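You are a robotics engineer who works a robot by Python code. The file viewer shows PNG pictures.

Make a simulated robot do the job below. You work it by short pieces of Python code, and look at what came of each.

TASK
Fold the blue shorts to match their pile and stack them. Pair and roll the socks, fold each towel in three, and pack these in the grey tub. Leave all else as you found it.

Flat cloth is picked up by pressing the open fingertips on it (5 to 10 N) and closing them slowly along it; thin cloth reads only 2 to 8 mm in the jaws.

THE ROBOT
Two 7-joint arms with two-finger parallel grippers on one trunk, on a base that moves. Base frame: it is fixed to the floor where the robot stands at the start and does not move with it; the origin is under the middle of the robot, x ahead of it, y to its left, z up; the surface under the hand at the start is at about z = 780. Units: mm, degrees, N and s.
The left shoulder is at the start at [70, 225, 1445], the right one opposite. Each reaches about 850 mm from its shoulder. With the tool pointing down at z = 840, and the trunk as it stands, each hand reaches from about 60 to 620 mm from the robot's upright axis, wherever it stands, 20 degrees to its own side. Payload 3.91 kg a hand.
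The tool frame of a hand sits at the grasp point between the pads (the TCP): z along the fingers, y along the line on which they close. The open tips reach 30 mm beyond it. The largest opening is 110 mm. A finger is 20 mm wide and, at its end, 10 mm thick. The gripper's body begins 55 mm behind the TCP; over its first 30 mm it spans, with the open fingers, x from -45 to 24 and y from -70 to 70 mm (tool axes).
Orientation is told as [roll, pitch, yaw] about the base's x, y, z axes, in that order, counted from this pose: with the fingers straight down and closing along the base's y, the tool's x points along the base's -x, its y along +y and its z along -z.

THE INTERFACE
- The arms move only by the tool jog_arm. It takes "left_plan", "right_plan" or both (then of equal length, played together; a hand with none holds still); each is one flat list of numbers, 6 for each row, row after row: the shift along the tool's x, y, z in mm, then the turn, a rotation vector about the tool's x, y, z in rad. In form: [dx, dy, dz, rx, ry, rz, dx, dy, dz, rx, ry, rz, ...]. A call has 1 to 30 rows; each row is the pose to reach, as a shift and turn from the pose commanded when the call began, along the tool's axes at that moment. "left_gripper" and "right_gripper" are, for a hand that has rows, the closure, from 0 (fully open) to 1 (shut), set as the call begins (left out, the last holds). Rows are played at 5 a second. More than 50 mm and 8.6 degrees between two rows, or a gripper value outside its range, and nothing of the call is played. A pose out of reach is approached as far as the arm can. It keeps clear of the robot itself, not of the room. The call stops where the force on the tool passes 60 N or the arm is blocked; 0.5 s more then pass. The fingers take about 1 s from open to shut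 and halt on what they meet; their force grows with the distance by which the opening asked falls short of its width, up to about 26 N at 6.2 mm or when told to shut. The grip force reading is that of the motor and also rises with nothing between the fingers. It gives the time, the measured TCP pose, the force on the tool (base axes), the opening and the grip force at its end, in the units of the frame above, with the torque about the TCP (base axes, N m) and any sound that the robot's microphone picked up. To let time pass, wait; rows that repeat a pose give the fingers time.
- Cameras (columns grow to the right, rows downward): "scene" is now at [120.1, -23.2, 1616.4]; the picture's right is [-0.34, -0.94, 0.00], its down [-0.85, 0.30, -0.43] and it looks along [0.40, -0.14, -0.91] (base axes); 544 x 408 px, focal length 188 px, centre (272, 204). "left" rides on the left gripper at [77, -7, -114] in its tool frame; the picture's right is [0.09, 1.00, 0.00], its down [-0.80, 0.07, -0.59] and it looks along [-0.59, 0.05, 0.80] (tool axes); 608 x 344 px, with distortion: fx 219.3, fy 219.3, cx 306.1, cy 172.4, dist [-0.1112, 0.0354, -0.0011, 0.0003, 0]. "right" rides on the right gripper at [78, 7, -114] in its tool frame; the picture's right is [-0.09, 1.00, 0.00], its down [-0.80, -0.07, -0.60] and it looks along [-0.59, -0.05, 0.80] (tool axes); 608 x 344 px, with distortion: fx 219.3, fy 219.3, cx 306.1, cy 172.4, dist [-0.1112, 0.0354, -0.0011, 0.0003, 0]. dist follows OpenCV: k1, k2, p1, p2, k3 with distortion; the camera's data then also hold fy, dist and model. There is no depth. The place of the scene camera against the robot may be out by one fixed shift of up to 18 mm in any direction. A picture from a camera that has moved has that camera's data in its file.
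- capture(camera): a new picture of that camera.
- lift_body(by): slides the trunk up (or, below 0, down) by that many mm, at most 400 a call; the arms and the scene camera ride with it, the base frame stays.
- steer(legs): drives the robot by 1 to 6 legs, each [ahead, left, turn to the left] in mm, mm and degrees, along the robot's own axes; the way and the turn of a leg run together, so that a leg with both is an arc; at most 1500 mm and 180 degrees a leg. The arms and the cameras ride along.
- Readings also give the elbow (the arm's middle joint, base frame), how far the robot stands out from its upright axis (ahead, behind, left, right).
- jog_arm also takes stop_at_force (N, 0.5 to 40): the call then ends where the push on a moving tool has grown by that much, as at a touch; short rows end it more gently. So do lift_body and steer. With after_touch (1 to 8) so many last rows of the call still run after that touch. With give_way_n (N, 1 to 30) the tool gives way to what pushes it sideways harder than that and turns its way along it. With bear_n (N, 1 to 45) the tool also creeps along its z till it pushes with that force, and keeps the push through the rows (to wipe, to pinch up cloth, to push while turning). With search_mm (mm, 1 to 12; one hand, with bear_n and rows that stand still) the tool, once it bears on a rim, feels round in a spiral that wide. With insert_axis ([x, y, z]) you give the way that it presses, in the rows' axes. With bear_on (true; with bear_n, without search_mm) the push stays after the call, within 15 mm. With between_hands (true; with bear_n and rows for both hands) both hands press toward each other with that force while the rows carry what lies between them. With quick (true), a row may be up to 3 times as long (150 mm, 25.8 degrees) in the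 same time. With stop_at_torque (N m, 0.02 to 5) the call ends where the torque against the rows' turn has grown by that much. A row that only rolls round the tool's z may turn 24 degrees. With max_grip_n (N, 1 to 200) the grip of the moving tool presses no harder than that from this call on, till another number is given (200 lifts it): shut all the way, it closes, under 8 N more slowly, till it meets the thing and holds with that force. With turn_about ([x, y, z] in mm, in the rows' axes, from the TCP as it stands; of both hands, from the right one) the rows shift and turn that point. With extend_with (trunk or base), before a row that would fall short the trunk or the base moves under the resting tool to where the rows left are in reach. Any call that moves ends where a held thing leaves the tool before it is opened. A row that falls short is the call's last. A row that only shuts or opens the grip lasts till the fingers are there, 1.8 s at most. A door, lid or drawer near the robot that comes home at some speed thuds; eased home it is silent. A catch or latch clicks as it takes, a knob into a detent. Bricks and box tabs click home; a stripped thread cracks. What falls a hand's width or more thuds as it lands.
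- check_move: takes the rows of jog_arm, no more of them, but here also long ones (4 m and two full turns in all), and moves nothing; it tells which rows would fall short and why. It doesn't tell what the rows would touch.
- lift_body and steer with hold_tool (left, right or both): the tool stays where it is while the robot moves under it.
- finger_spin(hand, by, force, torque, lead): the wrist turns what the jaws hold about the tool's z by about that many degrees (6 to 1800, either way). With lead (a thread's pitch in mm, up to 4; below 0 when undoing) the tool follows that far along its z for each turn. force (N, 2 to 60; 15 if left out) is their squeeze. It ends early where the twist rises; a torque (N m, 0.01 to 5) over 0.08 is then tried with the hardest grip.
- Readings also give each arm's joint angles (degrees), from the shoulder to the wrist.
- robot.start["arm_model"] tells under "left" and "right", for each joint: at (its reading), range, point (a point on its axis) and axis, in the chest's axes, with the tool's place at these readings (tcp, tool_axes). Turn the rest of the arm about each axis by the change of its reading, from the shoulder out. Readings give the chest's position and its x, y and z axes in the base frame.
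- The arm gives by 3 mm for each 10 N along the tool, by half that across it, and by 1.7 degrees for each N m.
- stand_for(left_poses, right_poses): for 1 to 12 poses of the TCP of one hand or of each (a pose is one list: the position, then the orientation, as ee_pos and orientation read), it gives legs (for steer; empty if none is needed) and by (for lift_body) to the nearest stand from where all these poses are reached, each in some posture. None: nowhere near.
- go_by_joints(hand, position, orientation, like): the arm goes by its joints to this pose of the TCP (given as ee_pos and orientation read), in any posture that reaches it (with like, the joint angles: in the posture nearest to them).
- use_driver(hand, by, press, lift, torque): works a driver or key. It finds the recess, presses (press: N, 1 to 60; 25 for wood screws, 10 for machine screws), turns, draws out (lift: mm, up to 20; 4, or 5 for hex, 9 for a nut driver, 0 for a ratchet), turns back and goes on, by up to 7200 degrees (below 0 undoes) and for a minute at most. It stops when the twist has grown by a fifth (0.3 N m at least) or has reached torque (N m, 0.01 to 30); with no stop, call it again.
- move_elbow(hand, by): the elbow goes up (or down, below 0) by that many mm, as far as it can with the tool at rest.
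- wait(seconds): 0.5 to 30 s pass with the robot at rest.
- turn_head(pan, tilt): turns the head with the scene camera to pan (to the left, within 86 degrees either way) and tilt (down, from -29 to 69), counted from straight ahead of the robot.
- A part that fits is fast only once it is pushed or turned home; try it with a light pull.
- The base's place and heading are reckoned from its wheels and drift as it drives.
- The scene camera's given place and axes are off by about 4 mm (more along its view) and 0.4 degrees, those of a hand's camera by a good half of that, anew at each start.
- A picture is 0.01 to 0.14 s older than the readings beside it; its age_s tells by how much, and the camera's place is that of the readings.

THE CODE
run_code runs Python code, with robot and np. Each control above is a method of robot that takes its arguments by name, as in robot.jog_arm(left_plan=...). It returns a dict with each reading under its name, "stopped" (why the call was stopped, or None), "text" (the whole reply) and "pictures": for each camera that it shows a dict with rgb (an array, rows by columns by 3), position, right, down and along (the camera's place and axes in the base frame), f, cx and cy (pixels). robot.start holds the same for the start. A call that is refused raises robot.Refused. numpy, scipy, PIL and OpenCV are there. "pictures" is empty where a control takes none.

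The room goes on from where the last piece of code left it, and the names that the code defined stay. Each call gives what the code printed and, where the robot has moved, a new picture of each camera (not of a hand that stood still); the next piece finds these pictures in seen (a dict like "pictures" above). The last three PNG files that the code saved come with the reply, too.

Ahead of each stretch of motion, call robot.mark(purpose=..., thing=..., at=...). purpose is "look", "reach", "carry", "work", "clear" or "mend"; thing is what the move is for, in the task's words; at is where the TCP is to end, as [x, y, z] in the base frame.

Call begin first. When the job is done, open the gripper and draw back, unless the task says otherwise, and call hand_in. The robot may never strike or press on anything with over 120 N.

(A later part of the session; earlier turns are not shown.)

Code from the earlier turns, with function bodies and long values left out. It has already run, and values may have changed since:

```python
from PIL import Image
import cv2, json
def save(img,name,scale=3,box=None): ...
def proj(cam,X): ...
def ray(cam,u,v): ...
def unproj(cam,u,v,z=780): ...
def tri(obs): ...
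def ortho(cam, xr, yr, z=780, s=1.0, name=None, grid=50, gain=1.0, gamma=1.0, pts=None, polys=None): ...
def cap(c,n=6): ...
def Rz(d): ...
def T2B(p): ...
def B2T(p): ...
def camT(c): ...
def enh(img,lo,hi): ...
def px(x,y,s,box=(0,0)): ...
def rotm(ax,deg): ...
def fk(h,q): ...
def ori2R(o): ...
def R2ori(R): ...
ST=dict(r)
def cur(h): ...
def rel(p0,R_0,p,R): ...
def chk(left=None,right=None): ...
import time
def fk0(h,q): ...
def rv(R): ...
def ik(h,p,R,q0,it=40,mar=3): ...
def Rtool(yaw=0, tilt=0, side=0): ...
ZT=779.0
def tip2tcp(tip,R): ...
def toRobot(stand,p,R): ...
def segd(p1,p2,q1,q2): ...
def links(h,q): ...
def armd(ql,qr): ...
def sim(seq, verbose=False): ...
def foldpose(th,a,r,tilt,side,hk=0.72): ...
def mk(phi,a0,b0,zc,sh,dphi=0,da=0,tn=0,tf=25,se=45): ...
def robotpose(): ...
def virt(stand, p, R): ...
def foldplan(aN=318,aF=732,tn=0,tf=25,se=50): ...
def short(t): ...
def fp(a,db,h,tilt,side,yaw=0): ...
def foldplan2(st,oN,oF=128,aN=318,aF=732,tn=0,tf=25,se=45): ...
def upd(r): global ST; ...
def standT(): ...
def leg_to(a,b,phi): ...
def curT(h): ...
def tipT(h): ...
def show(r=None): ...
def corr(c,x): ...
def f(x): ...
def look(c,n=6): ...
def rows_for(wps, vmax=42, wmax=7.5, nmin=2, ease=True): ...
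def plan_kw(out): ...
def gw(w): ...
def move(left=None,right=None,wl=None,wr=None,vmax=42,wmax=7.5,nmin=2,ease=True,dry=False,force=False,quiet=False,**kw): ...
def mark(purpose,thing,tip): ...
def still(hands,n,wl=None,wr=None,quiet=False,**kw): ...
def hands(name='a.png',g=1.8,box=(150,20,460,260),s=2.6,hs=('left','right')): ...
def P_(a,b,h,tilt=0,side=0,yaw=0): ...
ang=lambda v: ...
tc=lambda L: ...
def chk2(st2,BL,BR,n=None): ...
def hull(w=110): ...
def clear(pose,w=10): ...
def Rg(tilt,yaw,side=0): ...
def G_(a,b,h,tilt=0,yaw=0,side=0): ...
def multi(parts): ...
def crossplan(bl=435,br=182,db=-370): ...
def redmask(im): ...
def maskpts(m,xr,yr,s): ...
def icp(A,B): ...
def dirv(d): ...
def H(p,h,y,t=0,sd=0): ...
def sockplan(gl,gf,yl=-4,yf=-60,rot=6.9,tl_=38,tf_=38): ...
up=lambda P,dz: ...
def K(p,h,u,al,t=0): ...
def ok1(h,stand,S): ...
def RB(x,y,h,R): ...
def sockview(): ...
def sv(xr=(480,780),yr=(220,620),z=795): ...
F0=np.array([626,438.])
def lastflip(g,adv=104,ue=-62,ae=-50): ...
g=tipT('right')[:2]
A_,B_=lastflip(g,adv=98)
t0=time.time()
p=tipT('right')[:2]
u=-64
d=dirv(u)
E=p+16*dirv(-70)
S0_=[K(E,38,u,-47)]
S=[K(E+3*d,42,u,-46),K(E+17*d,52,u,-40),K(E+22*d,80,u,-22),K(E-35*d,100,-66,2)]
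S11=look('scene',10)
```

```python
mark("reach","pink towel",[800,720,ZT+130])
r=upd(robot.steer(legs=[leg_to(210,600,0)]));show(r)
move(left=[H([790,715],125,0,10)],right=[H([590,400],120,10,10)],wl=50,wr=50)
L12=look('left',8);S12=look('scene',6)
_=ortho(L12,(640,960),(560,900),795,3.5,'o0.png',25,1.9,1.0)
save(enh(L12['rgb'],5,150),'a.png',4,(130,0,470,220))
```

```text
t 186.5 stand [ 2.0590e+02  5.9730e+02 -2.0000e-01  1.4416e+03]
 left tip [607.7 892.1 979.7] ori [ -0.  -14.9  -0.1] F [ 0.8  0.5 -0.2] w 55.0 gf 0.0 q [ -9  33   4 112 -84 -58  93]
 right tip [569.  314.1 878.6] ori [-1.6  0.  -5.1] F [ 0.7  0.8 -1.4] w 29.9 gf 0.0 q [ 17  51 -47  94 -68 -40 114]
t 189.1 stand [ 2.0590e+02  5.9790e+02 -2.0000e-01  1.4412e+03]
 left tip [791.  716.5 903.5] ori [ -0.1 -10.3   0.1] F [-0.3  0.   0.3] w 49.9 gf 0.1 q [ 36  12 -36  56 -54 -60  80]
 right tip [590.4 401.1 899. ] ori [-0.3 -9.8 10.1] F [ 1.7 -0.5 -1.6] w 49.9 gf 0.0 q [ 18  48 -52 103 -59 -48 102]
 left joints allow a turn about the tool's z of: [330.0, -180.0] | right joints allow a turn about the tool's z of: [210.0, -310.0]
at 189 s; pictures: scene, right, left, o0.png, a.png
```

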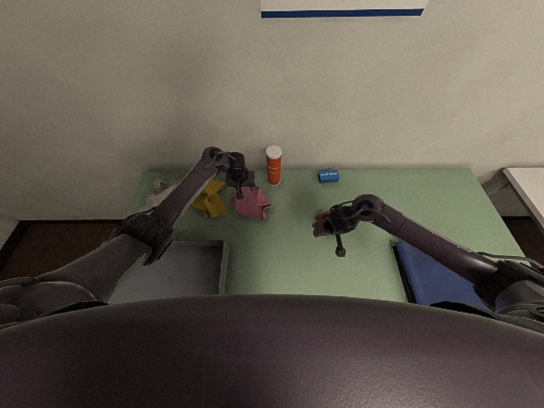

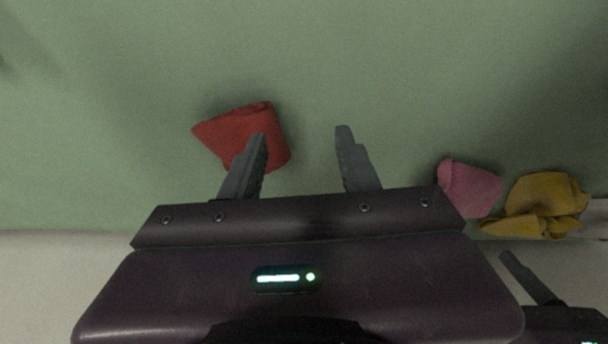

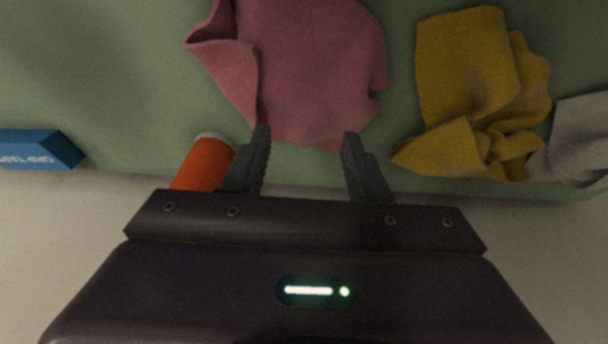

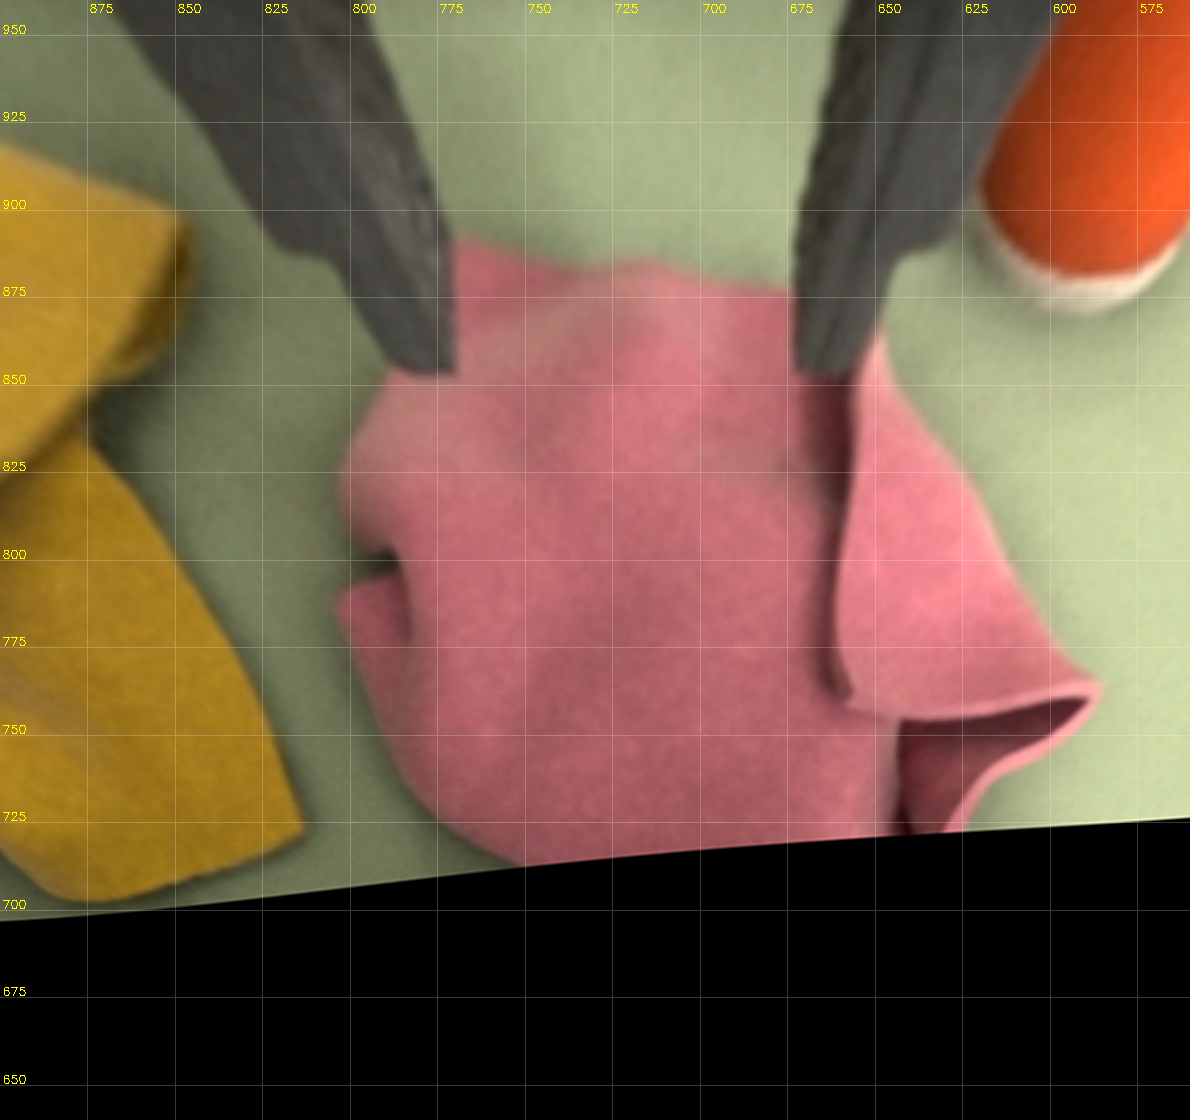

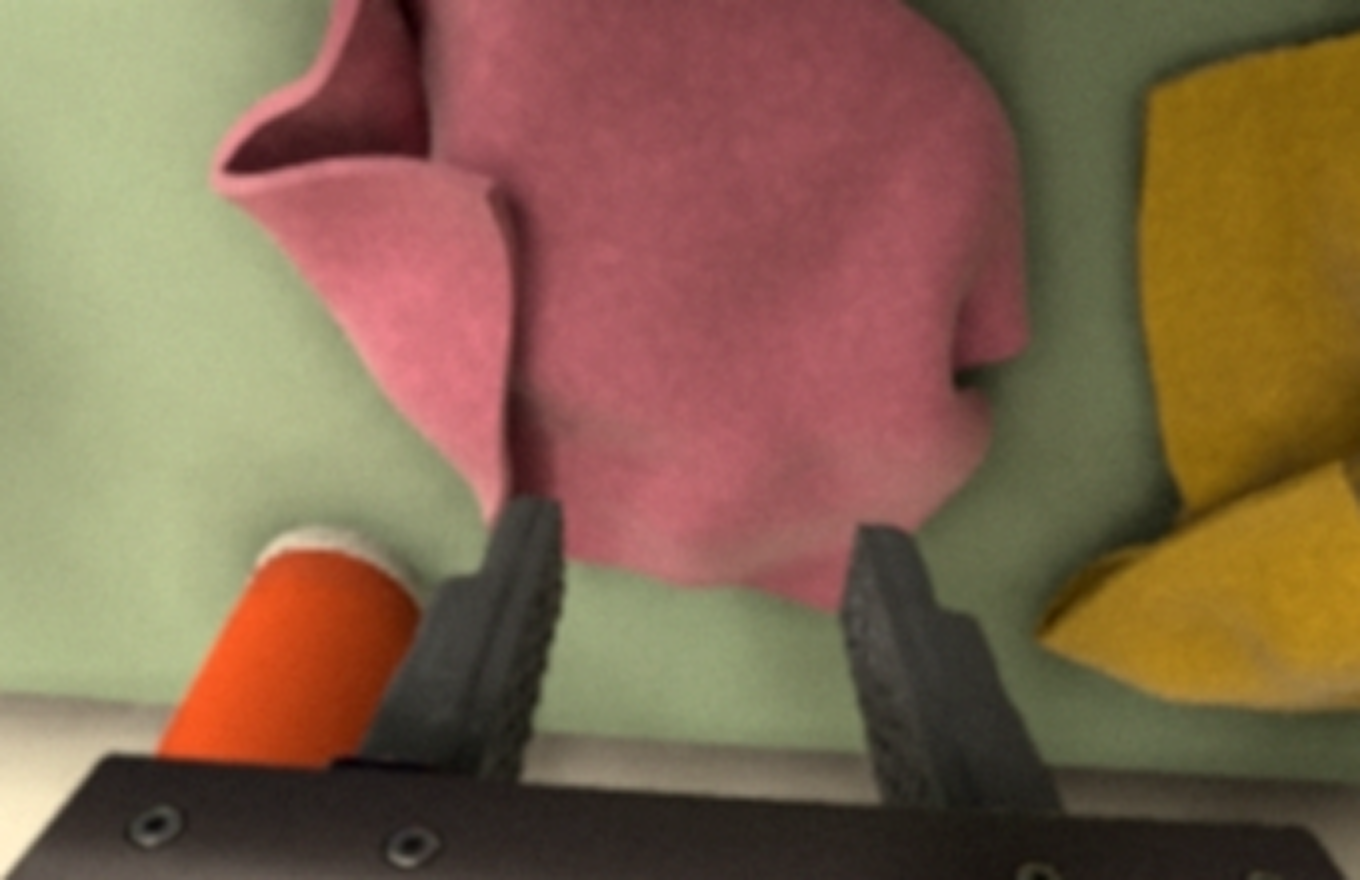

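```python
R12=look('right',8)
def zoom(cam,box,s,name,lo=5,hi=150,pts=None,epi=None):
    im=cv2.resize(enh(cam['rgb'],lo,hi)[box[1]:box[3],box[0]:box[2]],None,fx=s,fy=s,interpolation=cv2.INTER_CUBIC)
    def q(uv): return (int((uv[0]-box[0]+0.5)*s),int((uv[1]-box[1]+0.5)*s))
    if pts is not None:
        for p in pts:
            uv=proj(cam,p)
            if np.isfinite(uv).all(): cv2.circle(im,q(uv),5,(0,255,255),1)
    if epi is not None:
        for c2,u,v,zs in epi:
            for z in zs:
                uv=proj(cam,unproj(c2,u,v,z))
                if np.isfinite(uv).all():
                    cv2.circle(im,q(uv),2,(0,255,255),-1);cv2.putText(im,str(z),q(uv),0,0.35,(0,0,255),1)
    if name: Image.fromarray(im).save(name)
    return im
c1=px(492,180,4,(130,0));c2=px(215,180,4,(130,0))
zs=range(780,861,20)
zoom(R12,(425,145,525,235),11,'a.png',epi=[(L12,*c1,zs),(L12,*c2,zs)])
zoom(S12,(225,175,285,230),16,'b.png',epi=[(L12,*c1,zs),(L12,*c2,zs)])
zoom(R12,(180,85,310,185),8,'c.png');
```

```text
at 189 s; pictures: a.png, b.png, c.png
```

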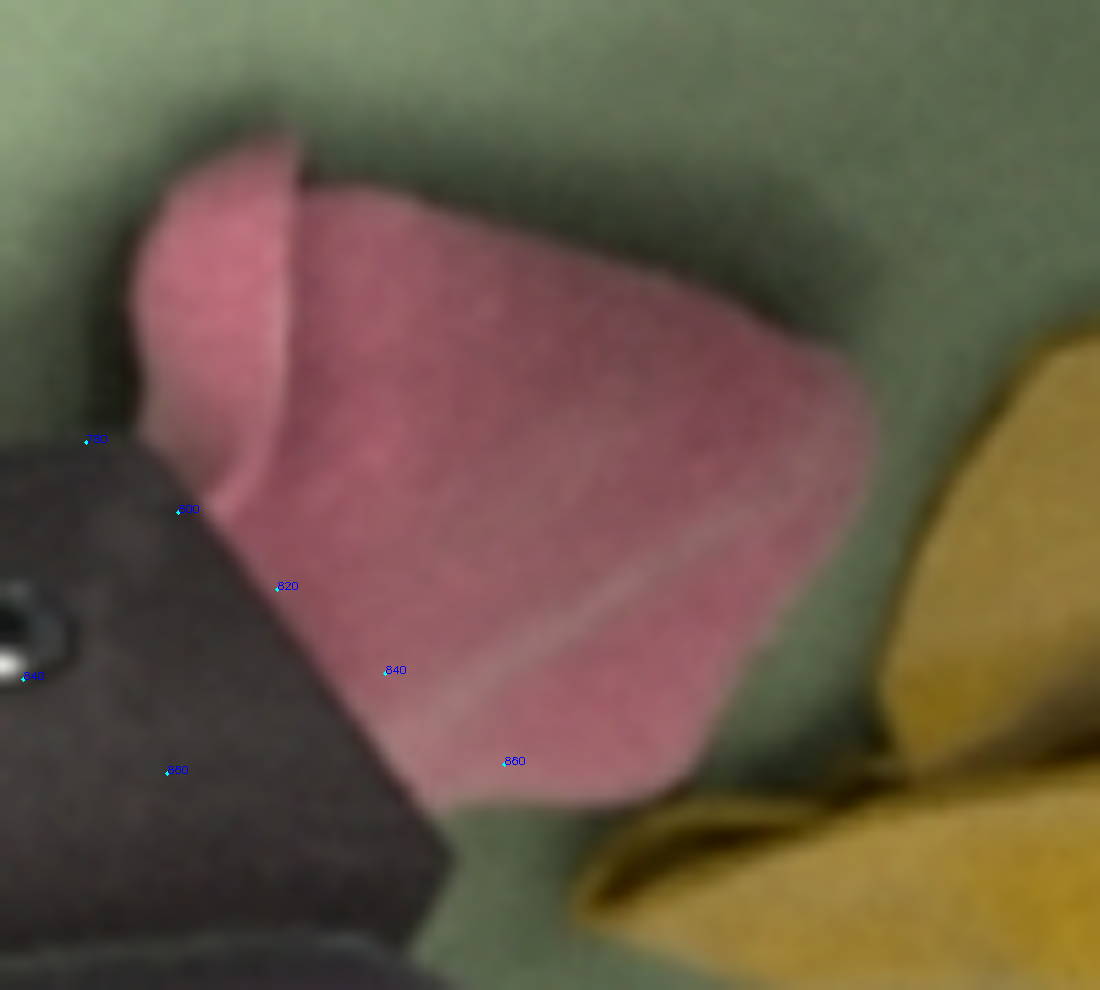

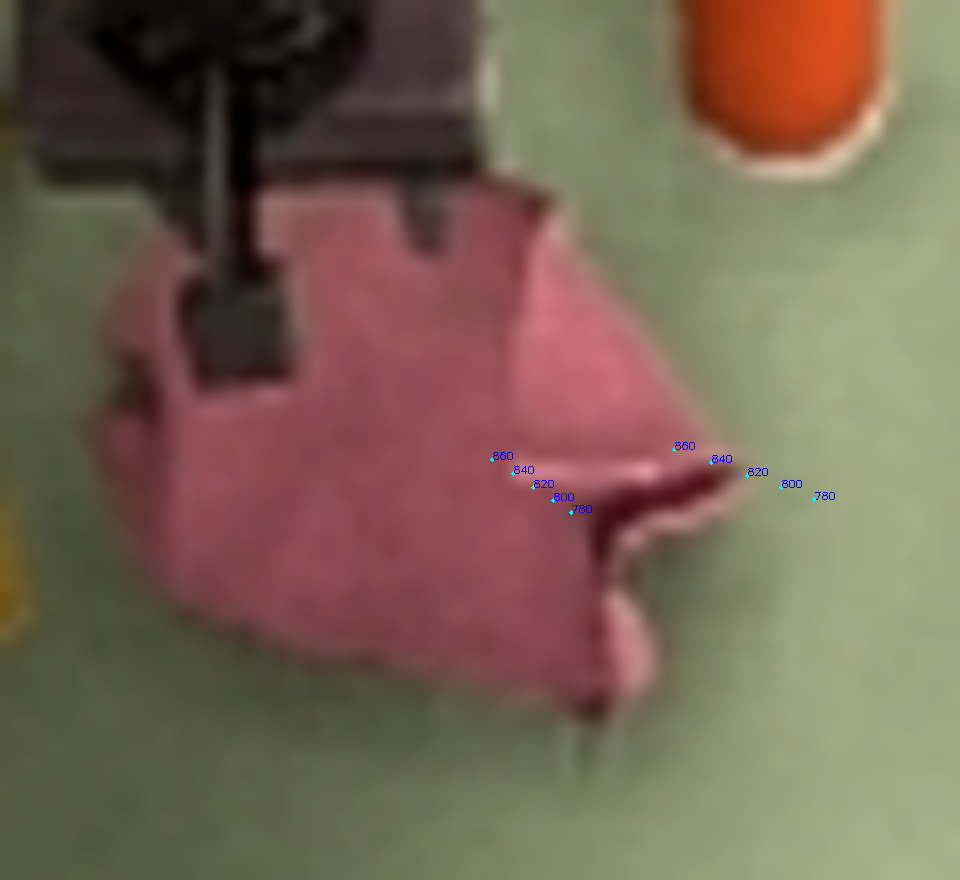

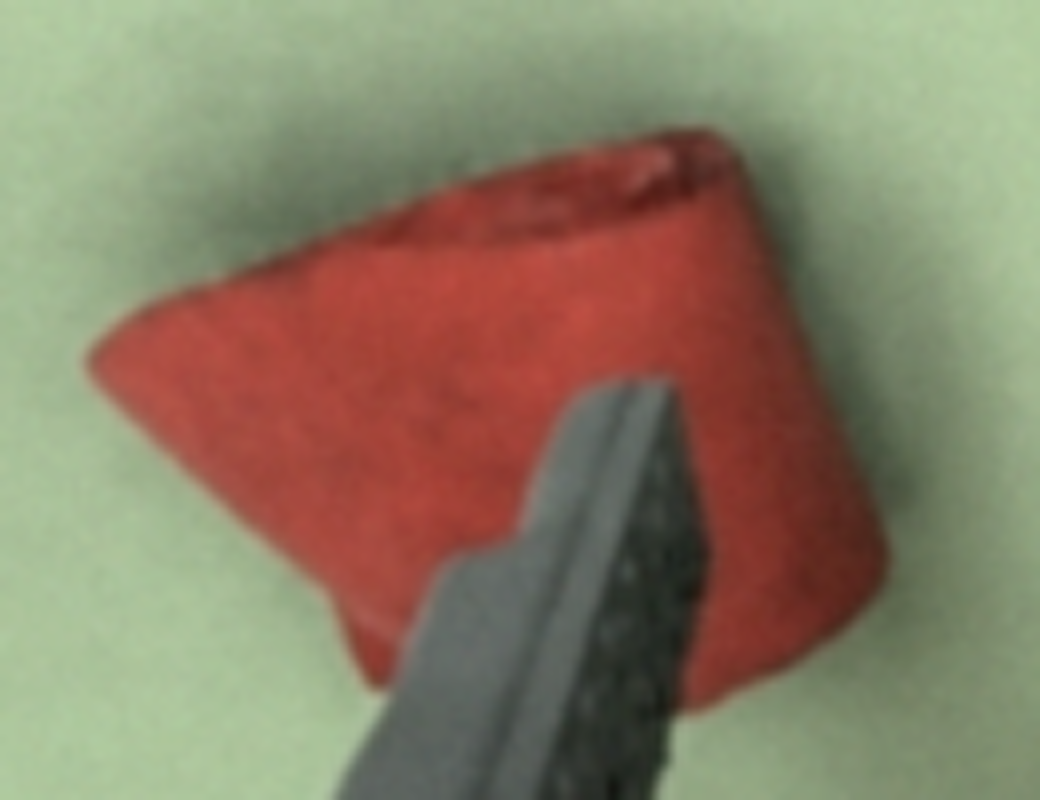

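```python
print(unproj(L12,*c1,840),unproj(L12,*c2,828),L12['position'])
Rc=Rg(35,-90);tgt=np.array([757,645,828.])
mark("reach","pink towel",tgt)
move(left=[([735,675,905],Rg(25,-50)),(tgt-50*Rc[:,2],Rc)],wl=36)
L13=look('left',6)
zoom(L13,(130,20,470,230),4,'a.png',epi=[(L12,*c1,zs),(L12,*c2,zs)],pts=[tgt,tgt+18*Rc[:,1],tgt-18*Rc[:,1]]);
```

```text
[745.16729047 667.85450239 840.        ] [752.16376943 603.8164501  828.        ] [ 688.65720999  709.43755689 1031.        ]
t 192.8 stand [ 2.0590e+02  5.9790e+02 -2.0000e-01  1.4421e+03]
 left tip [727.8 645.4 869.5] ori [ 34.7  -0.1 -90.2] F [-0.9 -1.2 -1.3] w 35.9 gf 0.1 q [  50   23 -101   79  -17  -52   24]
 right tip [590.6 400.3 899.1] ori [-0.3 -9.8 10.1] F [ 1.5 -0.2 -1.4] w 49.9 gf 0.1 q [ 18  48 -52 103 -59 -48 102]
 left joints allow a turn about the tool's z of: [250.0, -230.0]
at 193 s; pictures: scene, left, a.png
```

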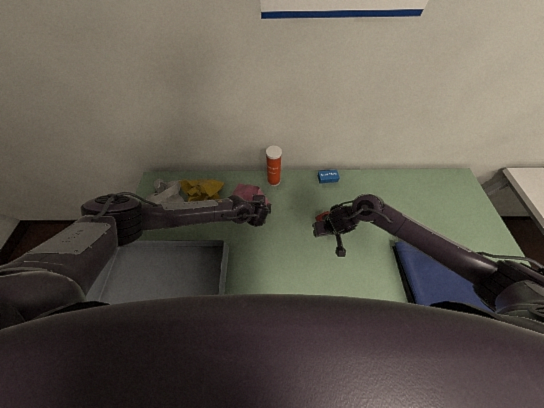

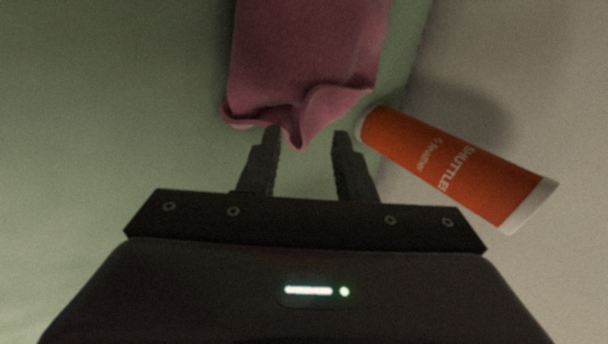

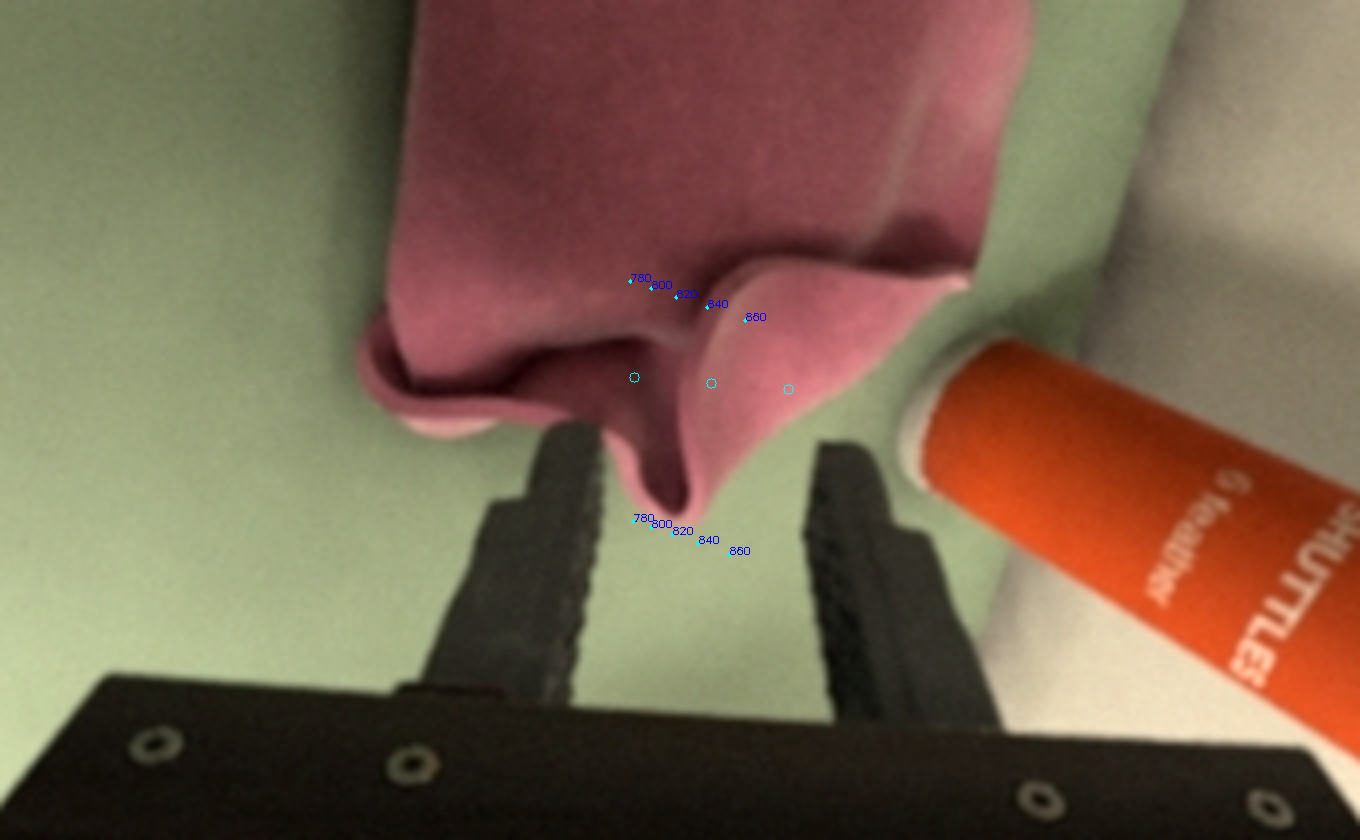

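```python
t0=time.time()
tgt=np.array([758,648,825.])
move(left=[(tgt,Rc)],vmax=18,quiet=True)
a=look('left',2)
r=still(['left'],3,wl=0)
b=look('left',2)
mark("carry","pink towel",[700,650,ZT+330])
move(left=[([752,645,880],Rc),([735,640,930],Rc)],vmax=25)
c=look('left',2)
save(np.hstack([enh(x['rgb'],5,130)[0:230,180:440] for x in (a,b,c)]),'a.png',2)
print(time.time()-t0)
```

```text
t 195.6 stand [ 2.0590e+02  5.9790e+02 -2.0000e-01  1.4421e+03]
 left tip [757.6 648.8 824.8] ori [ 35.    0.  -89.7] F [ 0.6 -0.7  0. ] w 2.9 gf 26.4 q [  48   16 -102   62  -12  -44   21]
 right tip [590.5 400.4 899.2] ori [-0.3 -9.8 10.1] F [ 1.5 -0.2 -1.4] w 49.9 gf 0.1 q [ 18  48 -52 103 -59 -48 102]
 left joints allow a turn about the tool's z of: [240.0, -200.0]
t 197.2 stand [ 2.0590e+02  5.9790e+02 -2.0000e-01  1.4418e+03]
 left tip [735.4 639.8 930.3] ori [ 35.    0.1 -90.3] F [-0.7 -0.7 -0.5] w 2.9 gf 26.2 q [ 51  26 -92  88 -29 -57  27]
 right tip [590.3 400.5 899.2] ori [-0.3 -9.8 10.1] F [ 1.6 -0.1 -1.4] w 49.9 gf 0.0 q [ 18  48 -52 103 -59 -48 102]
 left joints allow a turn about the tool's z of: [260.0, -240.0]
15.243191003799438
at 198 s; pictures: scene, left, a.png
```

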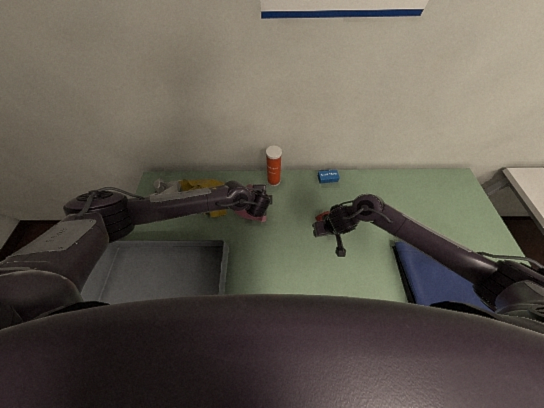

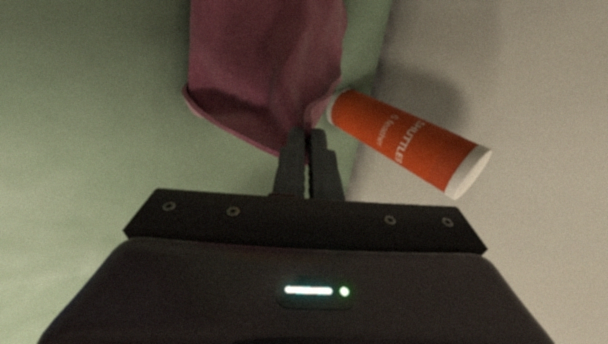

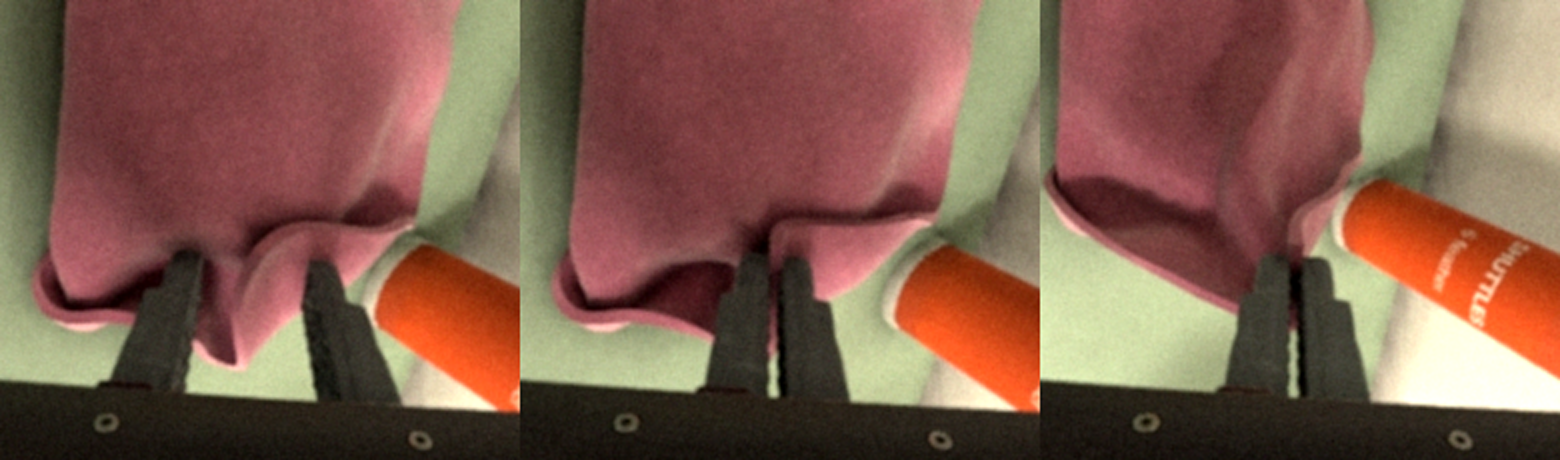

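```python
t0=time.time()
W=[([725,645,1030],Rg(45,-90)),([690,660,1130],Rg(58,-90)),([650,660,1205],Rg(68,-90))]
if move(left=W,dry=True):
    move(left=W,vmax=40)
print(time.time()-t0)
S14=look('scene',4);R14=look('right',4);L14=look('left',4)
zoom(S14,(190,110,340,260),7,'b.png');
```

```text
rows 8 every row is in reach
t 200.1 stand [ 2.0590e+02  5.9790e+02 -2.0000e-01  1.4412e+03]
 left tip [ 649.5  660.  1204.5] ori [ 67.8  -0.1 -90.1] F [0.7 1.3 0.2] w 2.9 gf 26.7 q [  74   40 -105  138  -25  -99   36]
 right tip [590.4 400.6 899.2] ori [-0.3 -9.8 10.1] F [ 1.6  0.1 -1.4] w 49.9 gf 0.0 q [ 18  48 -52 103 -59 -48 102]
 left joints allow a turn about the tool's z of: [10.0, -150.0]
6.966482877731323
at 204 s; pictures: scene, left, b.png
```

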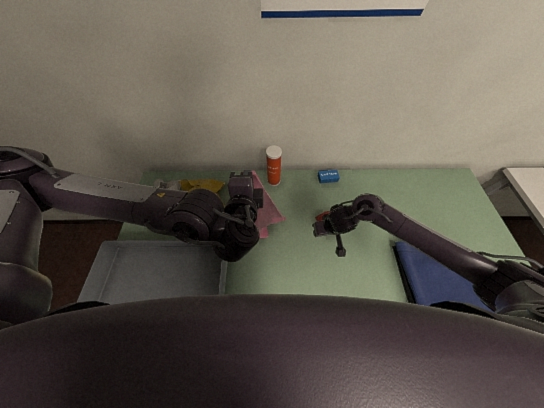

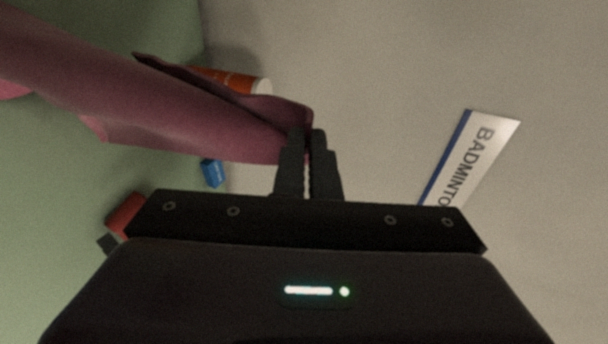

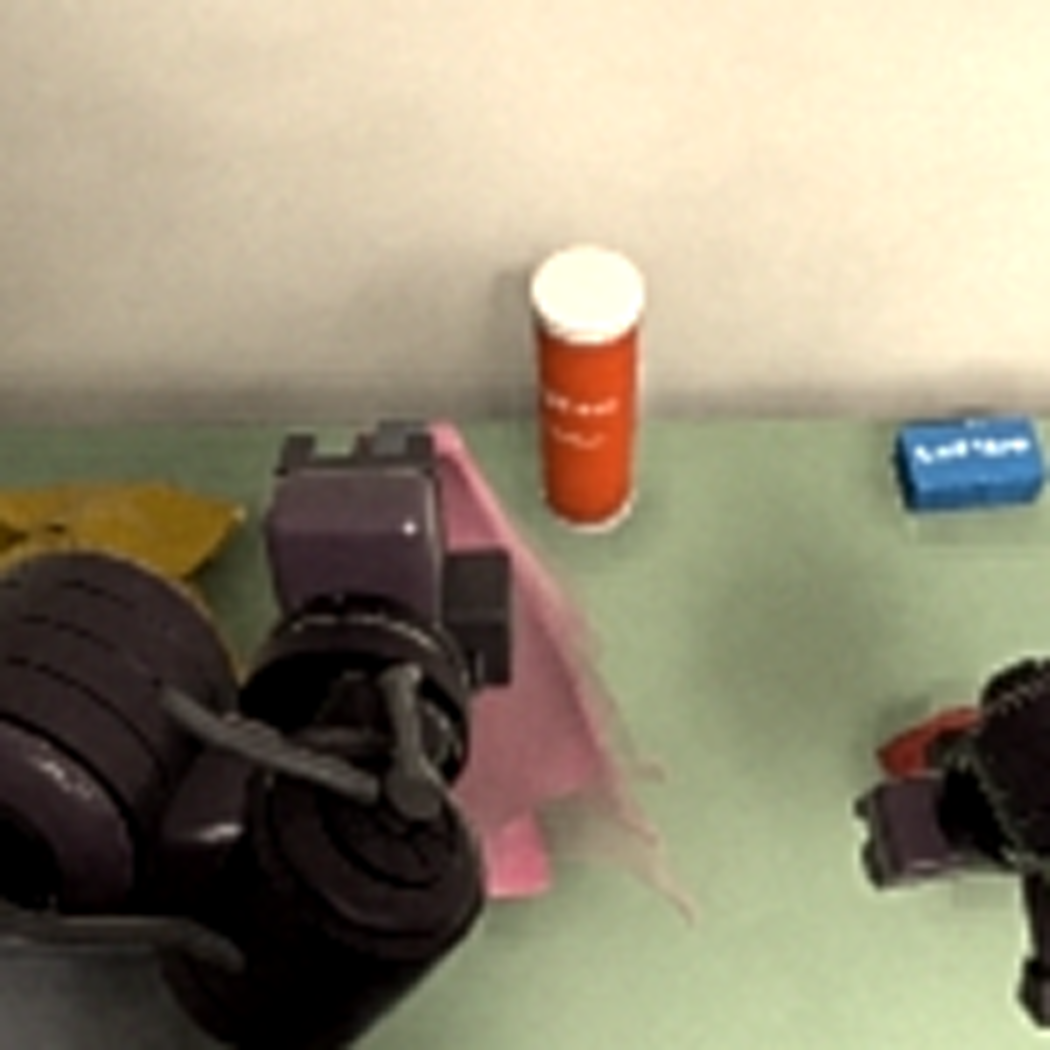

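```python
S14=look('scene',1);L14=look('left',1);S15=look('scene',1);L15=look('left',1)
a=zoom(S14,(230,155,310,255),7,None);b=zoom(S15,(230,155,310,255),7,None)
Image.fromarray(np.hstack([a,b])).save('b.png')
a=zoom(L14,(0,0,340,220),2.3,None);b=zoom(L15,(0,0,340,220),2.3,None)
Image.fromarray(np.hstack([a,b])).save('a.png')
```

```text
at 204 s; pictures: b.png, a.png
```

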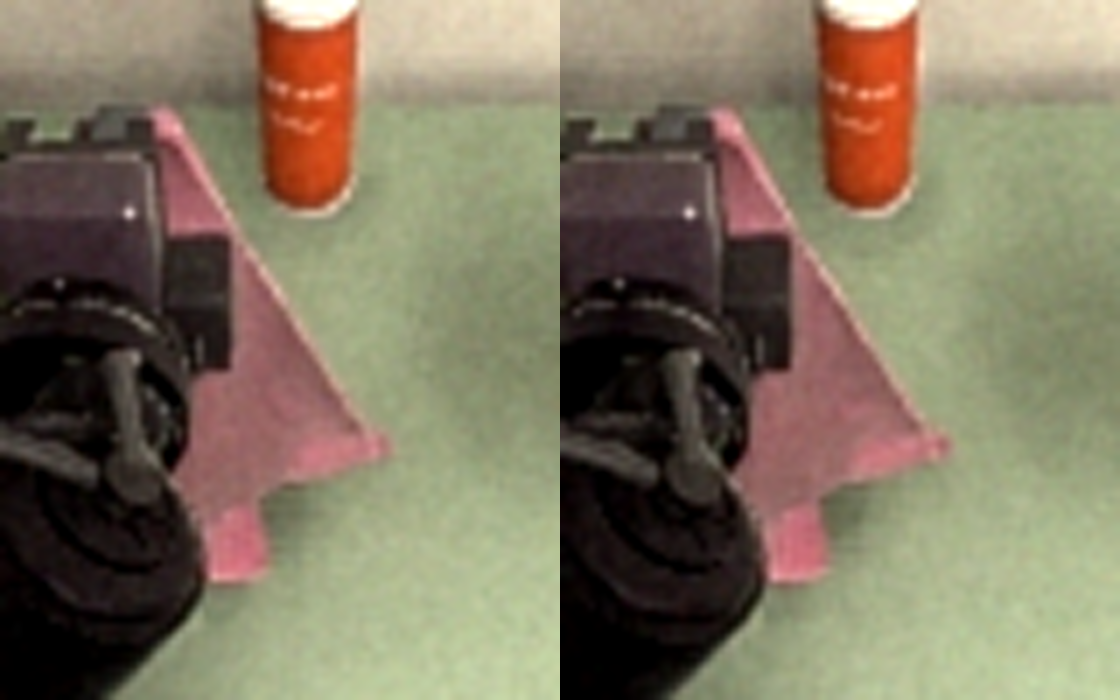

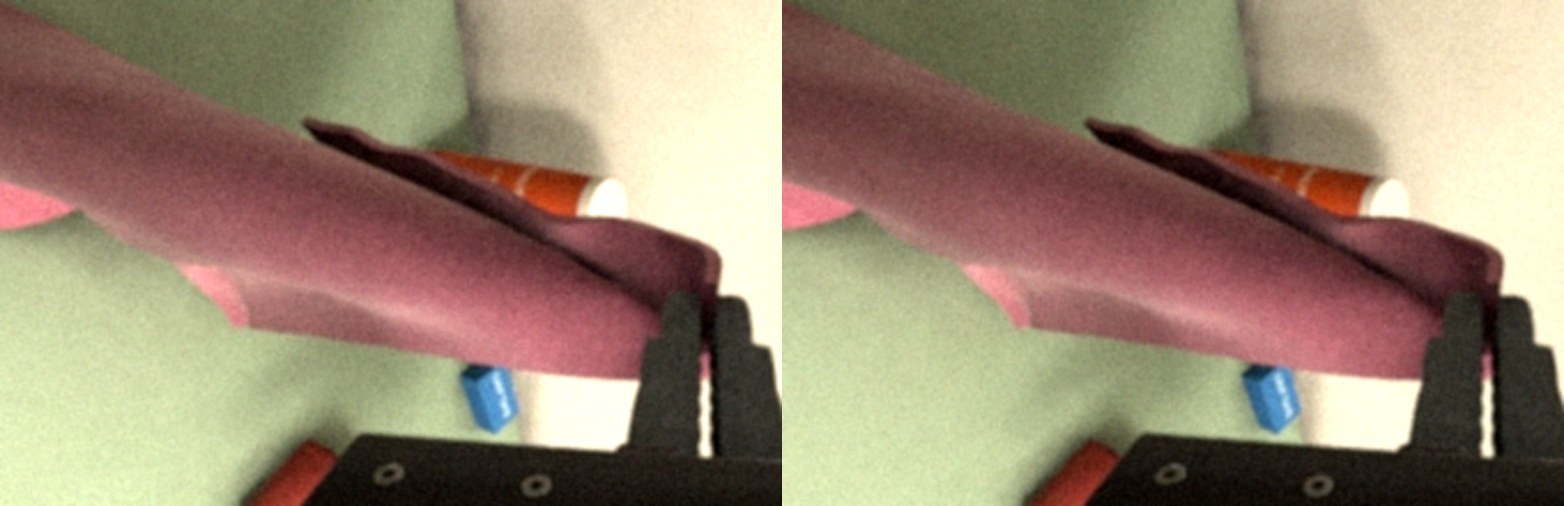

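```python
C,e=tri([(S14,*px(388,447,7,(230,155))),(L14,*px(238,326,2.3))]);print(C,e,np.linalg.norm(C-tipT('left')))
def Rd(z,x):
    z=np.array(z,float);z/=np.linalg.norm(z);x=np.array(x,float);x-=z*(x@z);x/=np.linalg.norm(x);return np.stack([x,np.cross(z,x),z],1)
def Rside(yaw,pitch,up=1):
    # fingers along heading yaw, pitched down; closing axis level; camera above (up=1) or below
    z=Rz(yaw)@np.array([np.cos(np.radians(pitch)),0,-np.sin(np.radians(pitch))]);return Rd(z,[0,0,up])
for yaw in (90,70,50):
  for pitch in (0,25):
    for upv in (1,-1):
        R=Rside(yaw,pitch,upv);print(yaw,pitch,upv,ok1('right',standT(),[(C-110*R[:,2],R),(C+15*R[:,2],R)]))
```

```text
[680.40378432 536.47187041 814.92301023] [array([-0. ,  0.4]), array([ 1.3, -0.2])] 409.8214103906338
90 0 1 r1:54
90 0 -1 r1:34
90 25 1 r1:6
90 25 -1 r2:42
70 0 1 r1:29
70 0 -1 r1:15
70 25 1 ok
70 25 -1 ok
50 0 1 r1:7
50 0 -1 r2:104
50 25 1 ok
50 25 -1 ok
at 204 s; pictures: scene
```

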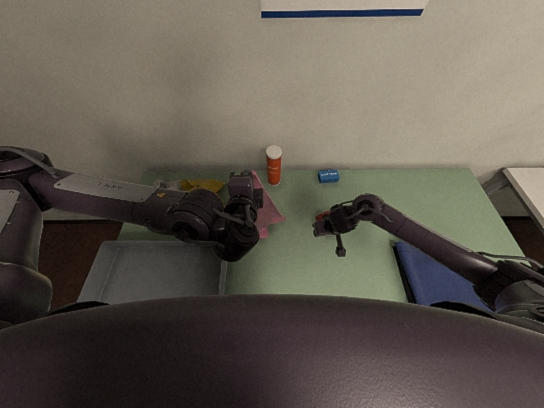

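```python
uv=px(304,122,2.3);dr=ray(L14,*uv)
for t in (250,300,340,380,420):
    X=L14['position']+t*dr;print(t,X.round(),round(np.linalg.norm(X-tipT('left'))),proj(S14,X).round())
print(L14['position'])
R14=look('right',4);zoom(R14,(380,100,608,344),4,'a.png',pts=[C]+[L14['position']+t*dr for t in (300,340,380)]);
```

```text
250 [ 643.  703. 1041.] 169 [241. 203.]
300 [668. 696. 999.] 210 [245. 202.]
340 [689. 691. 965.] 245 [248. 202.]
380 [709. 685. 931.] 281 [251. 201.]
420 [730. 680. 897.] 318 [253. 201.]
[ 513.84396254  737.3353797  1252.5       ]
at 204 s; pictures: a.png
```

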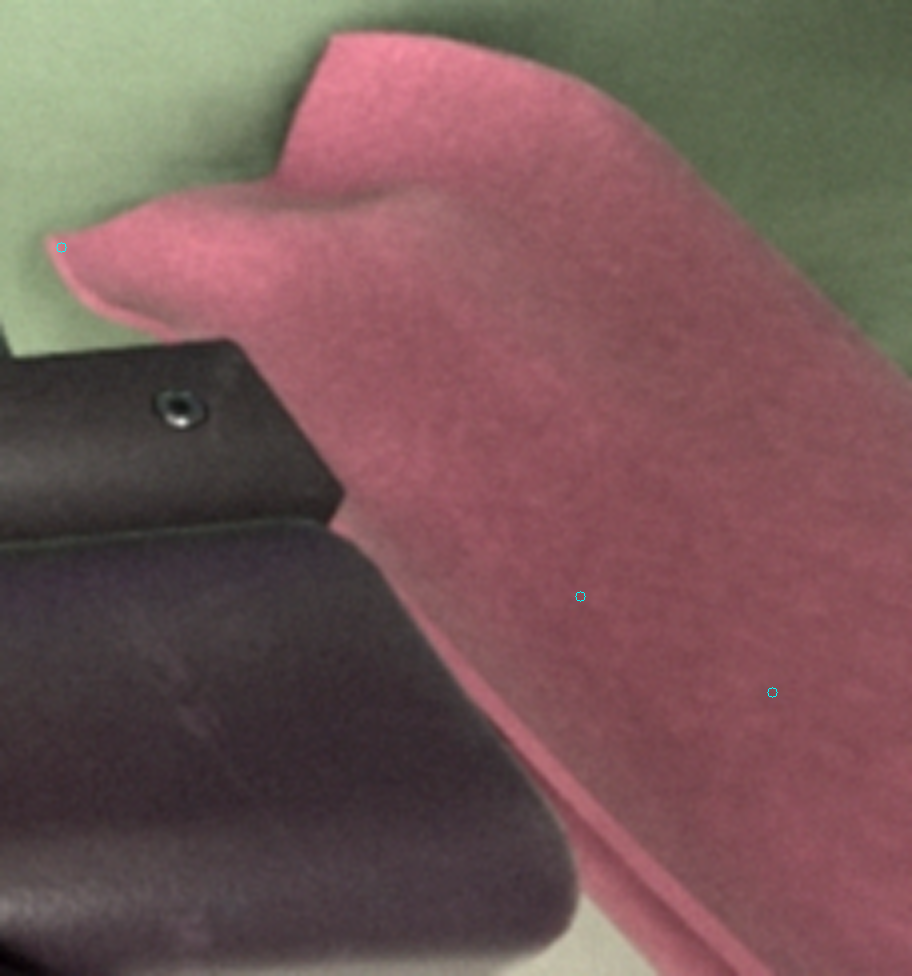

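```python
t0=time.time()
W=[([735,690,1165],Rg(64,-90)),([815,730,1040],Rg(56,-90)),([845,752,875],Rg(48,-90))]
mark("work","pink towel",W[-1][0])
move(left=W,vmax=34)
print(time.time()-t0)
_=ortho(look('scene',3),(500,950),(400,900),785,2.2,'o0.png',25,1.7,1.0)
_=ortho(look('right',3),(500,950),(400,900),785,2.2,'o1.png',25,1.7,1.0)
```

```text
t 207.4 stand [ 2.059e+02  5.979e+02 -2.000e-01  1.442e+03]
 left tip [846.3 753.7 875.6] ori [ 48.2   0.3 -89.7] F [ 1.4 -0.1  0.3] w 2.9 gf 26.7 q [  62   23 -124   64    0  -37   31]
 right tip [590.4 400.8 899.2] ori [-0.3 -9.8 10.1] F [ 1.6 -0.5  0.1] w 49.9 gf 0.1 q [ 18  48 -52 103 -59 -48 102]
 left joints allow a turn about the tool's z of: [230.0, -270.0]
9.126482725143433
at 207 s; pictures: scene, left, o0.png, o1.png
```

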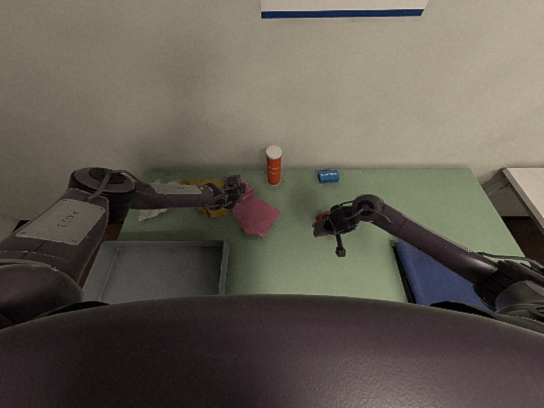

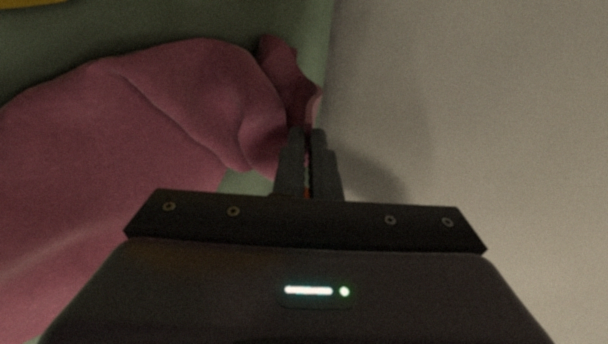

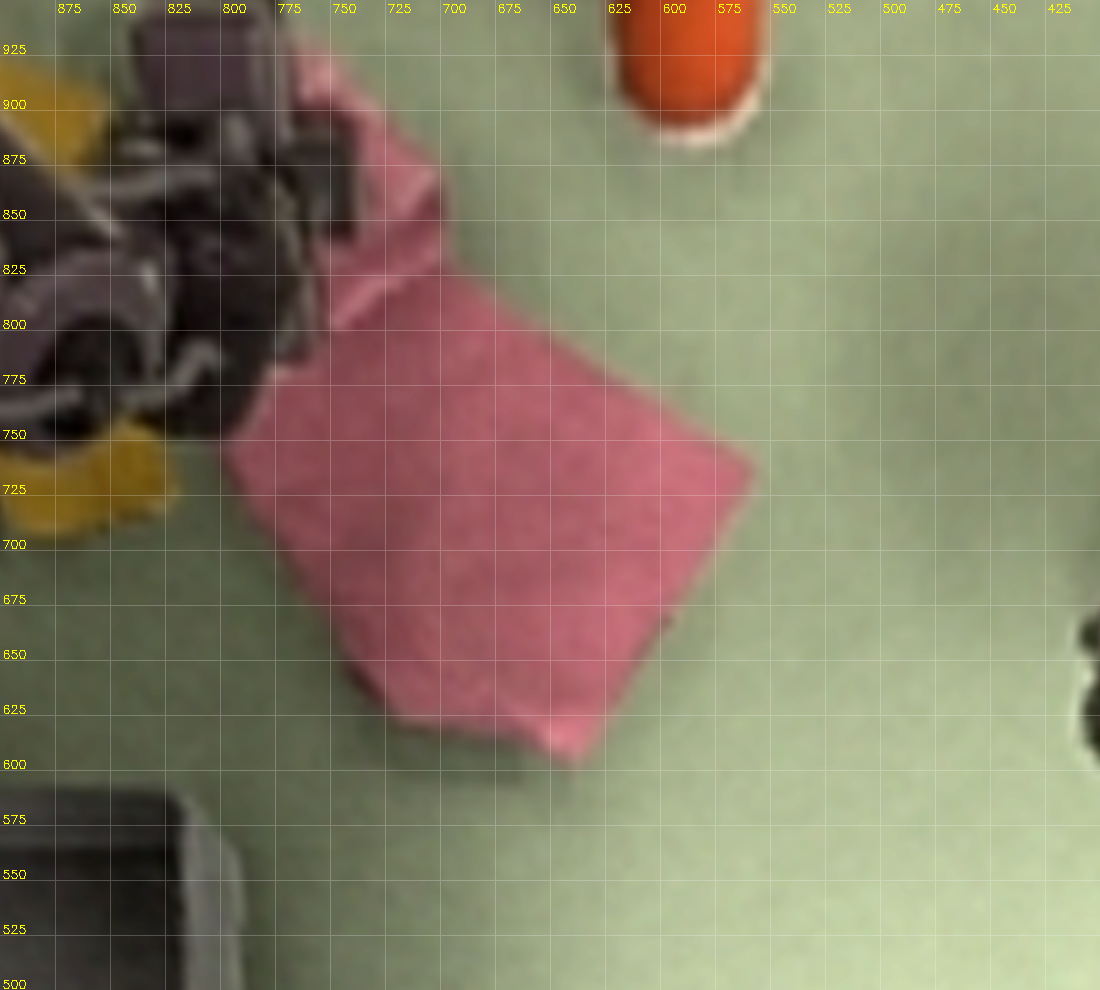

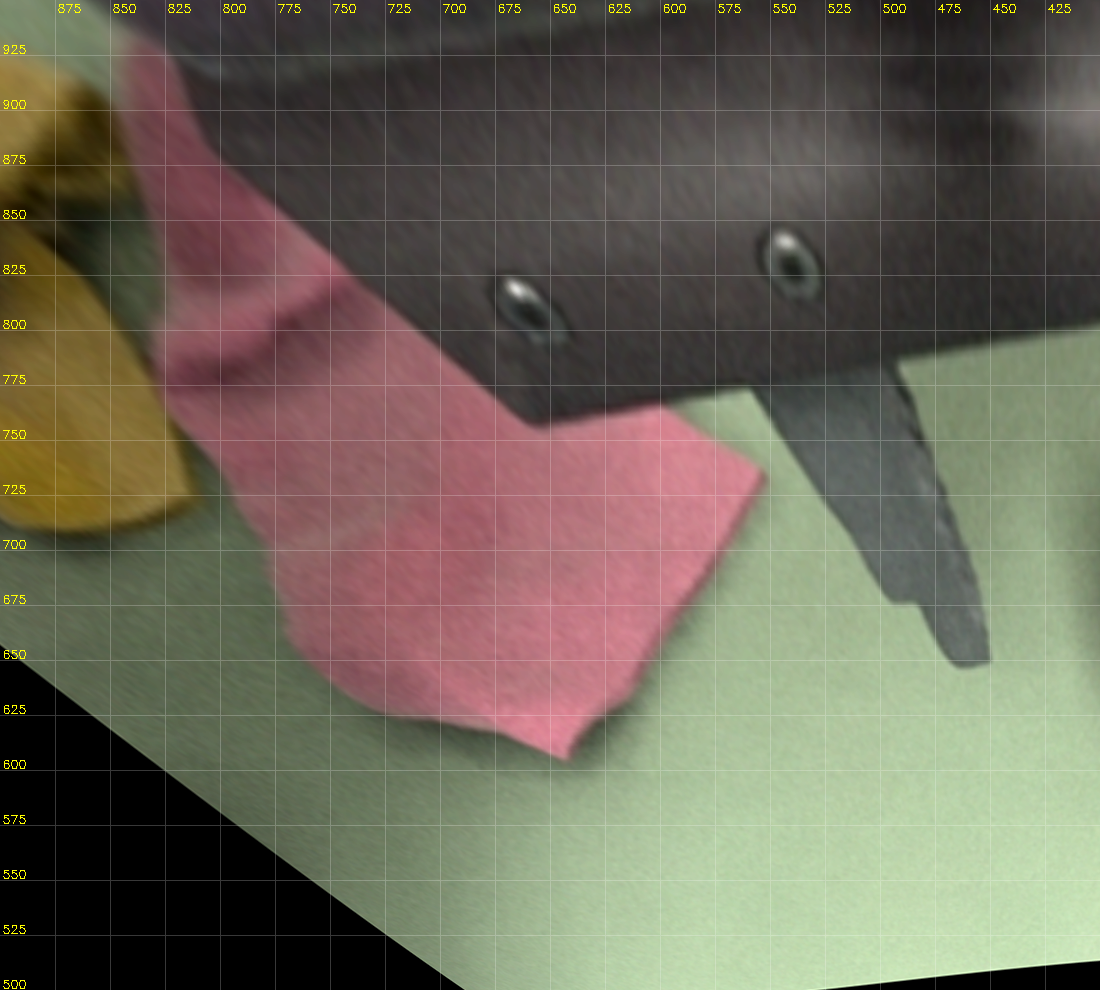

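```python
t0=time.time()
Cg=np.array([726,581.])
mark("reach","pink towel",[*Cg,ZT+50])
RL=Rside(-90,35,-1)
WL=[([838,752,885],Rg(48,-90)),([790,775,960],Rg(40,-90,-15)),([640,790,1030],RL)]
WR=[H([600,410],130,20,8),H([660,490],125,85,0),H(Cg,95,148,0)]
if move(left=WL,right=WR,dry=True):
    move(left=WL,right=WR,wl=40,wr=40,quiet=True)
    r=upd(robot.lift_body(by=-45));show(r)
print(time.time()-t0)
_=ortho(look('right',4),(560,820),(480,760),784,4,'o1.png',25,1.9,1.0,pts=[Cg])
zoom(look('left',4),(0,0,608,240),2.5,'a.png');
```

```text
rows 21 every row is in reach
t 213.9 stand [ 2.0590e+02  5.9790e+02 -2.0000e-01  1.3968e+03]
 left tip [639.7 790.3 985.1] ori [  0.2 -55.3 -90.3] F [-0.3 -1.4 -1.5] w 39.8 gf 0.0 q [  80   66 -122   94  -20   42   36]
 right tip [725.1 580.9 830. ] ori [-1.00e-01  1.00e-01  1.48e+02] F [ 0.2 -0.8  0.3] w 40.0 gf 0.1 q [ 58   0 -86  39 -65 -23 -26]
9.490277767181396
at 214 s; pictures: scene, right, left, o1.png, a.png
```

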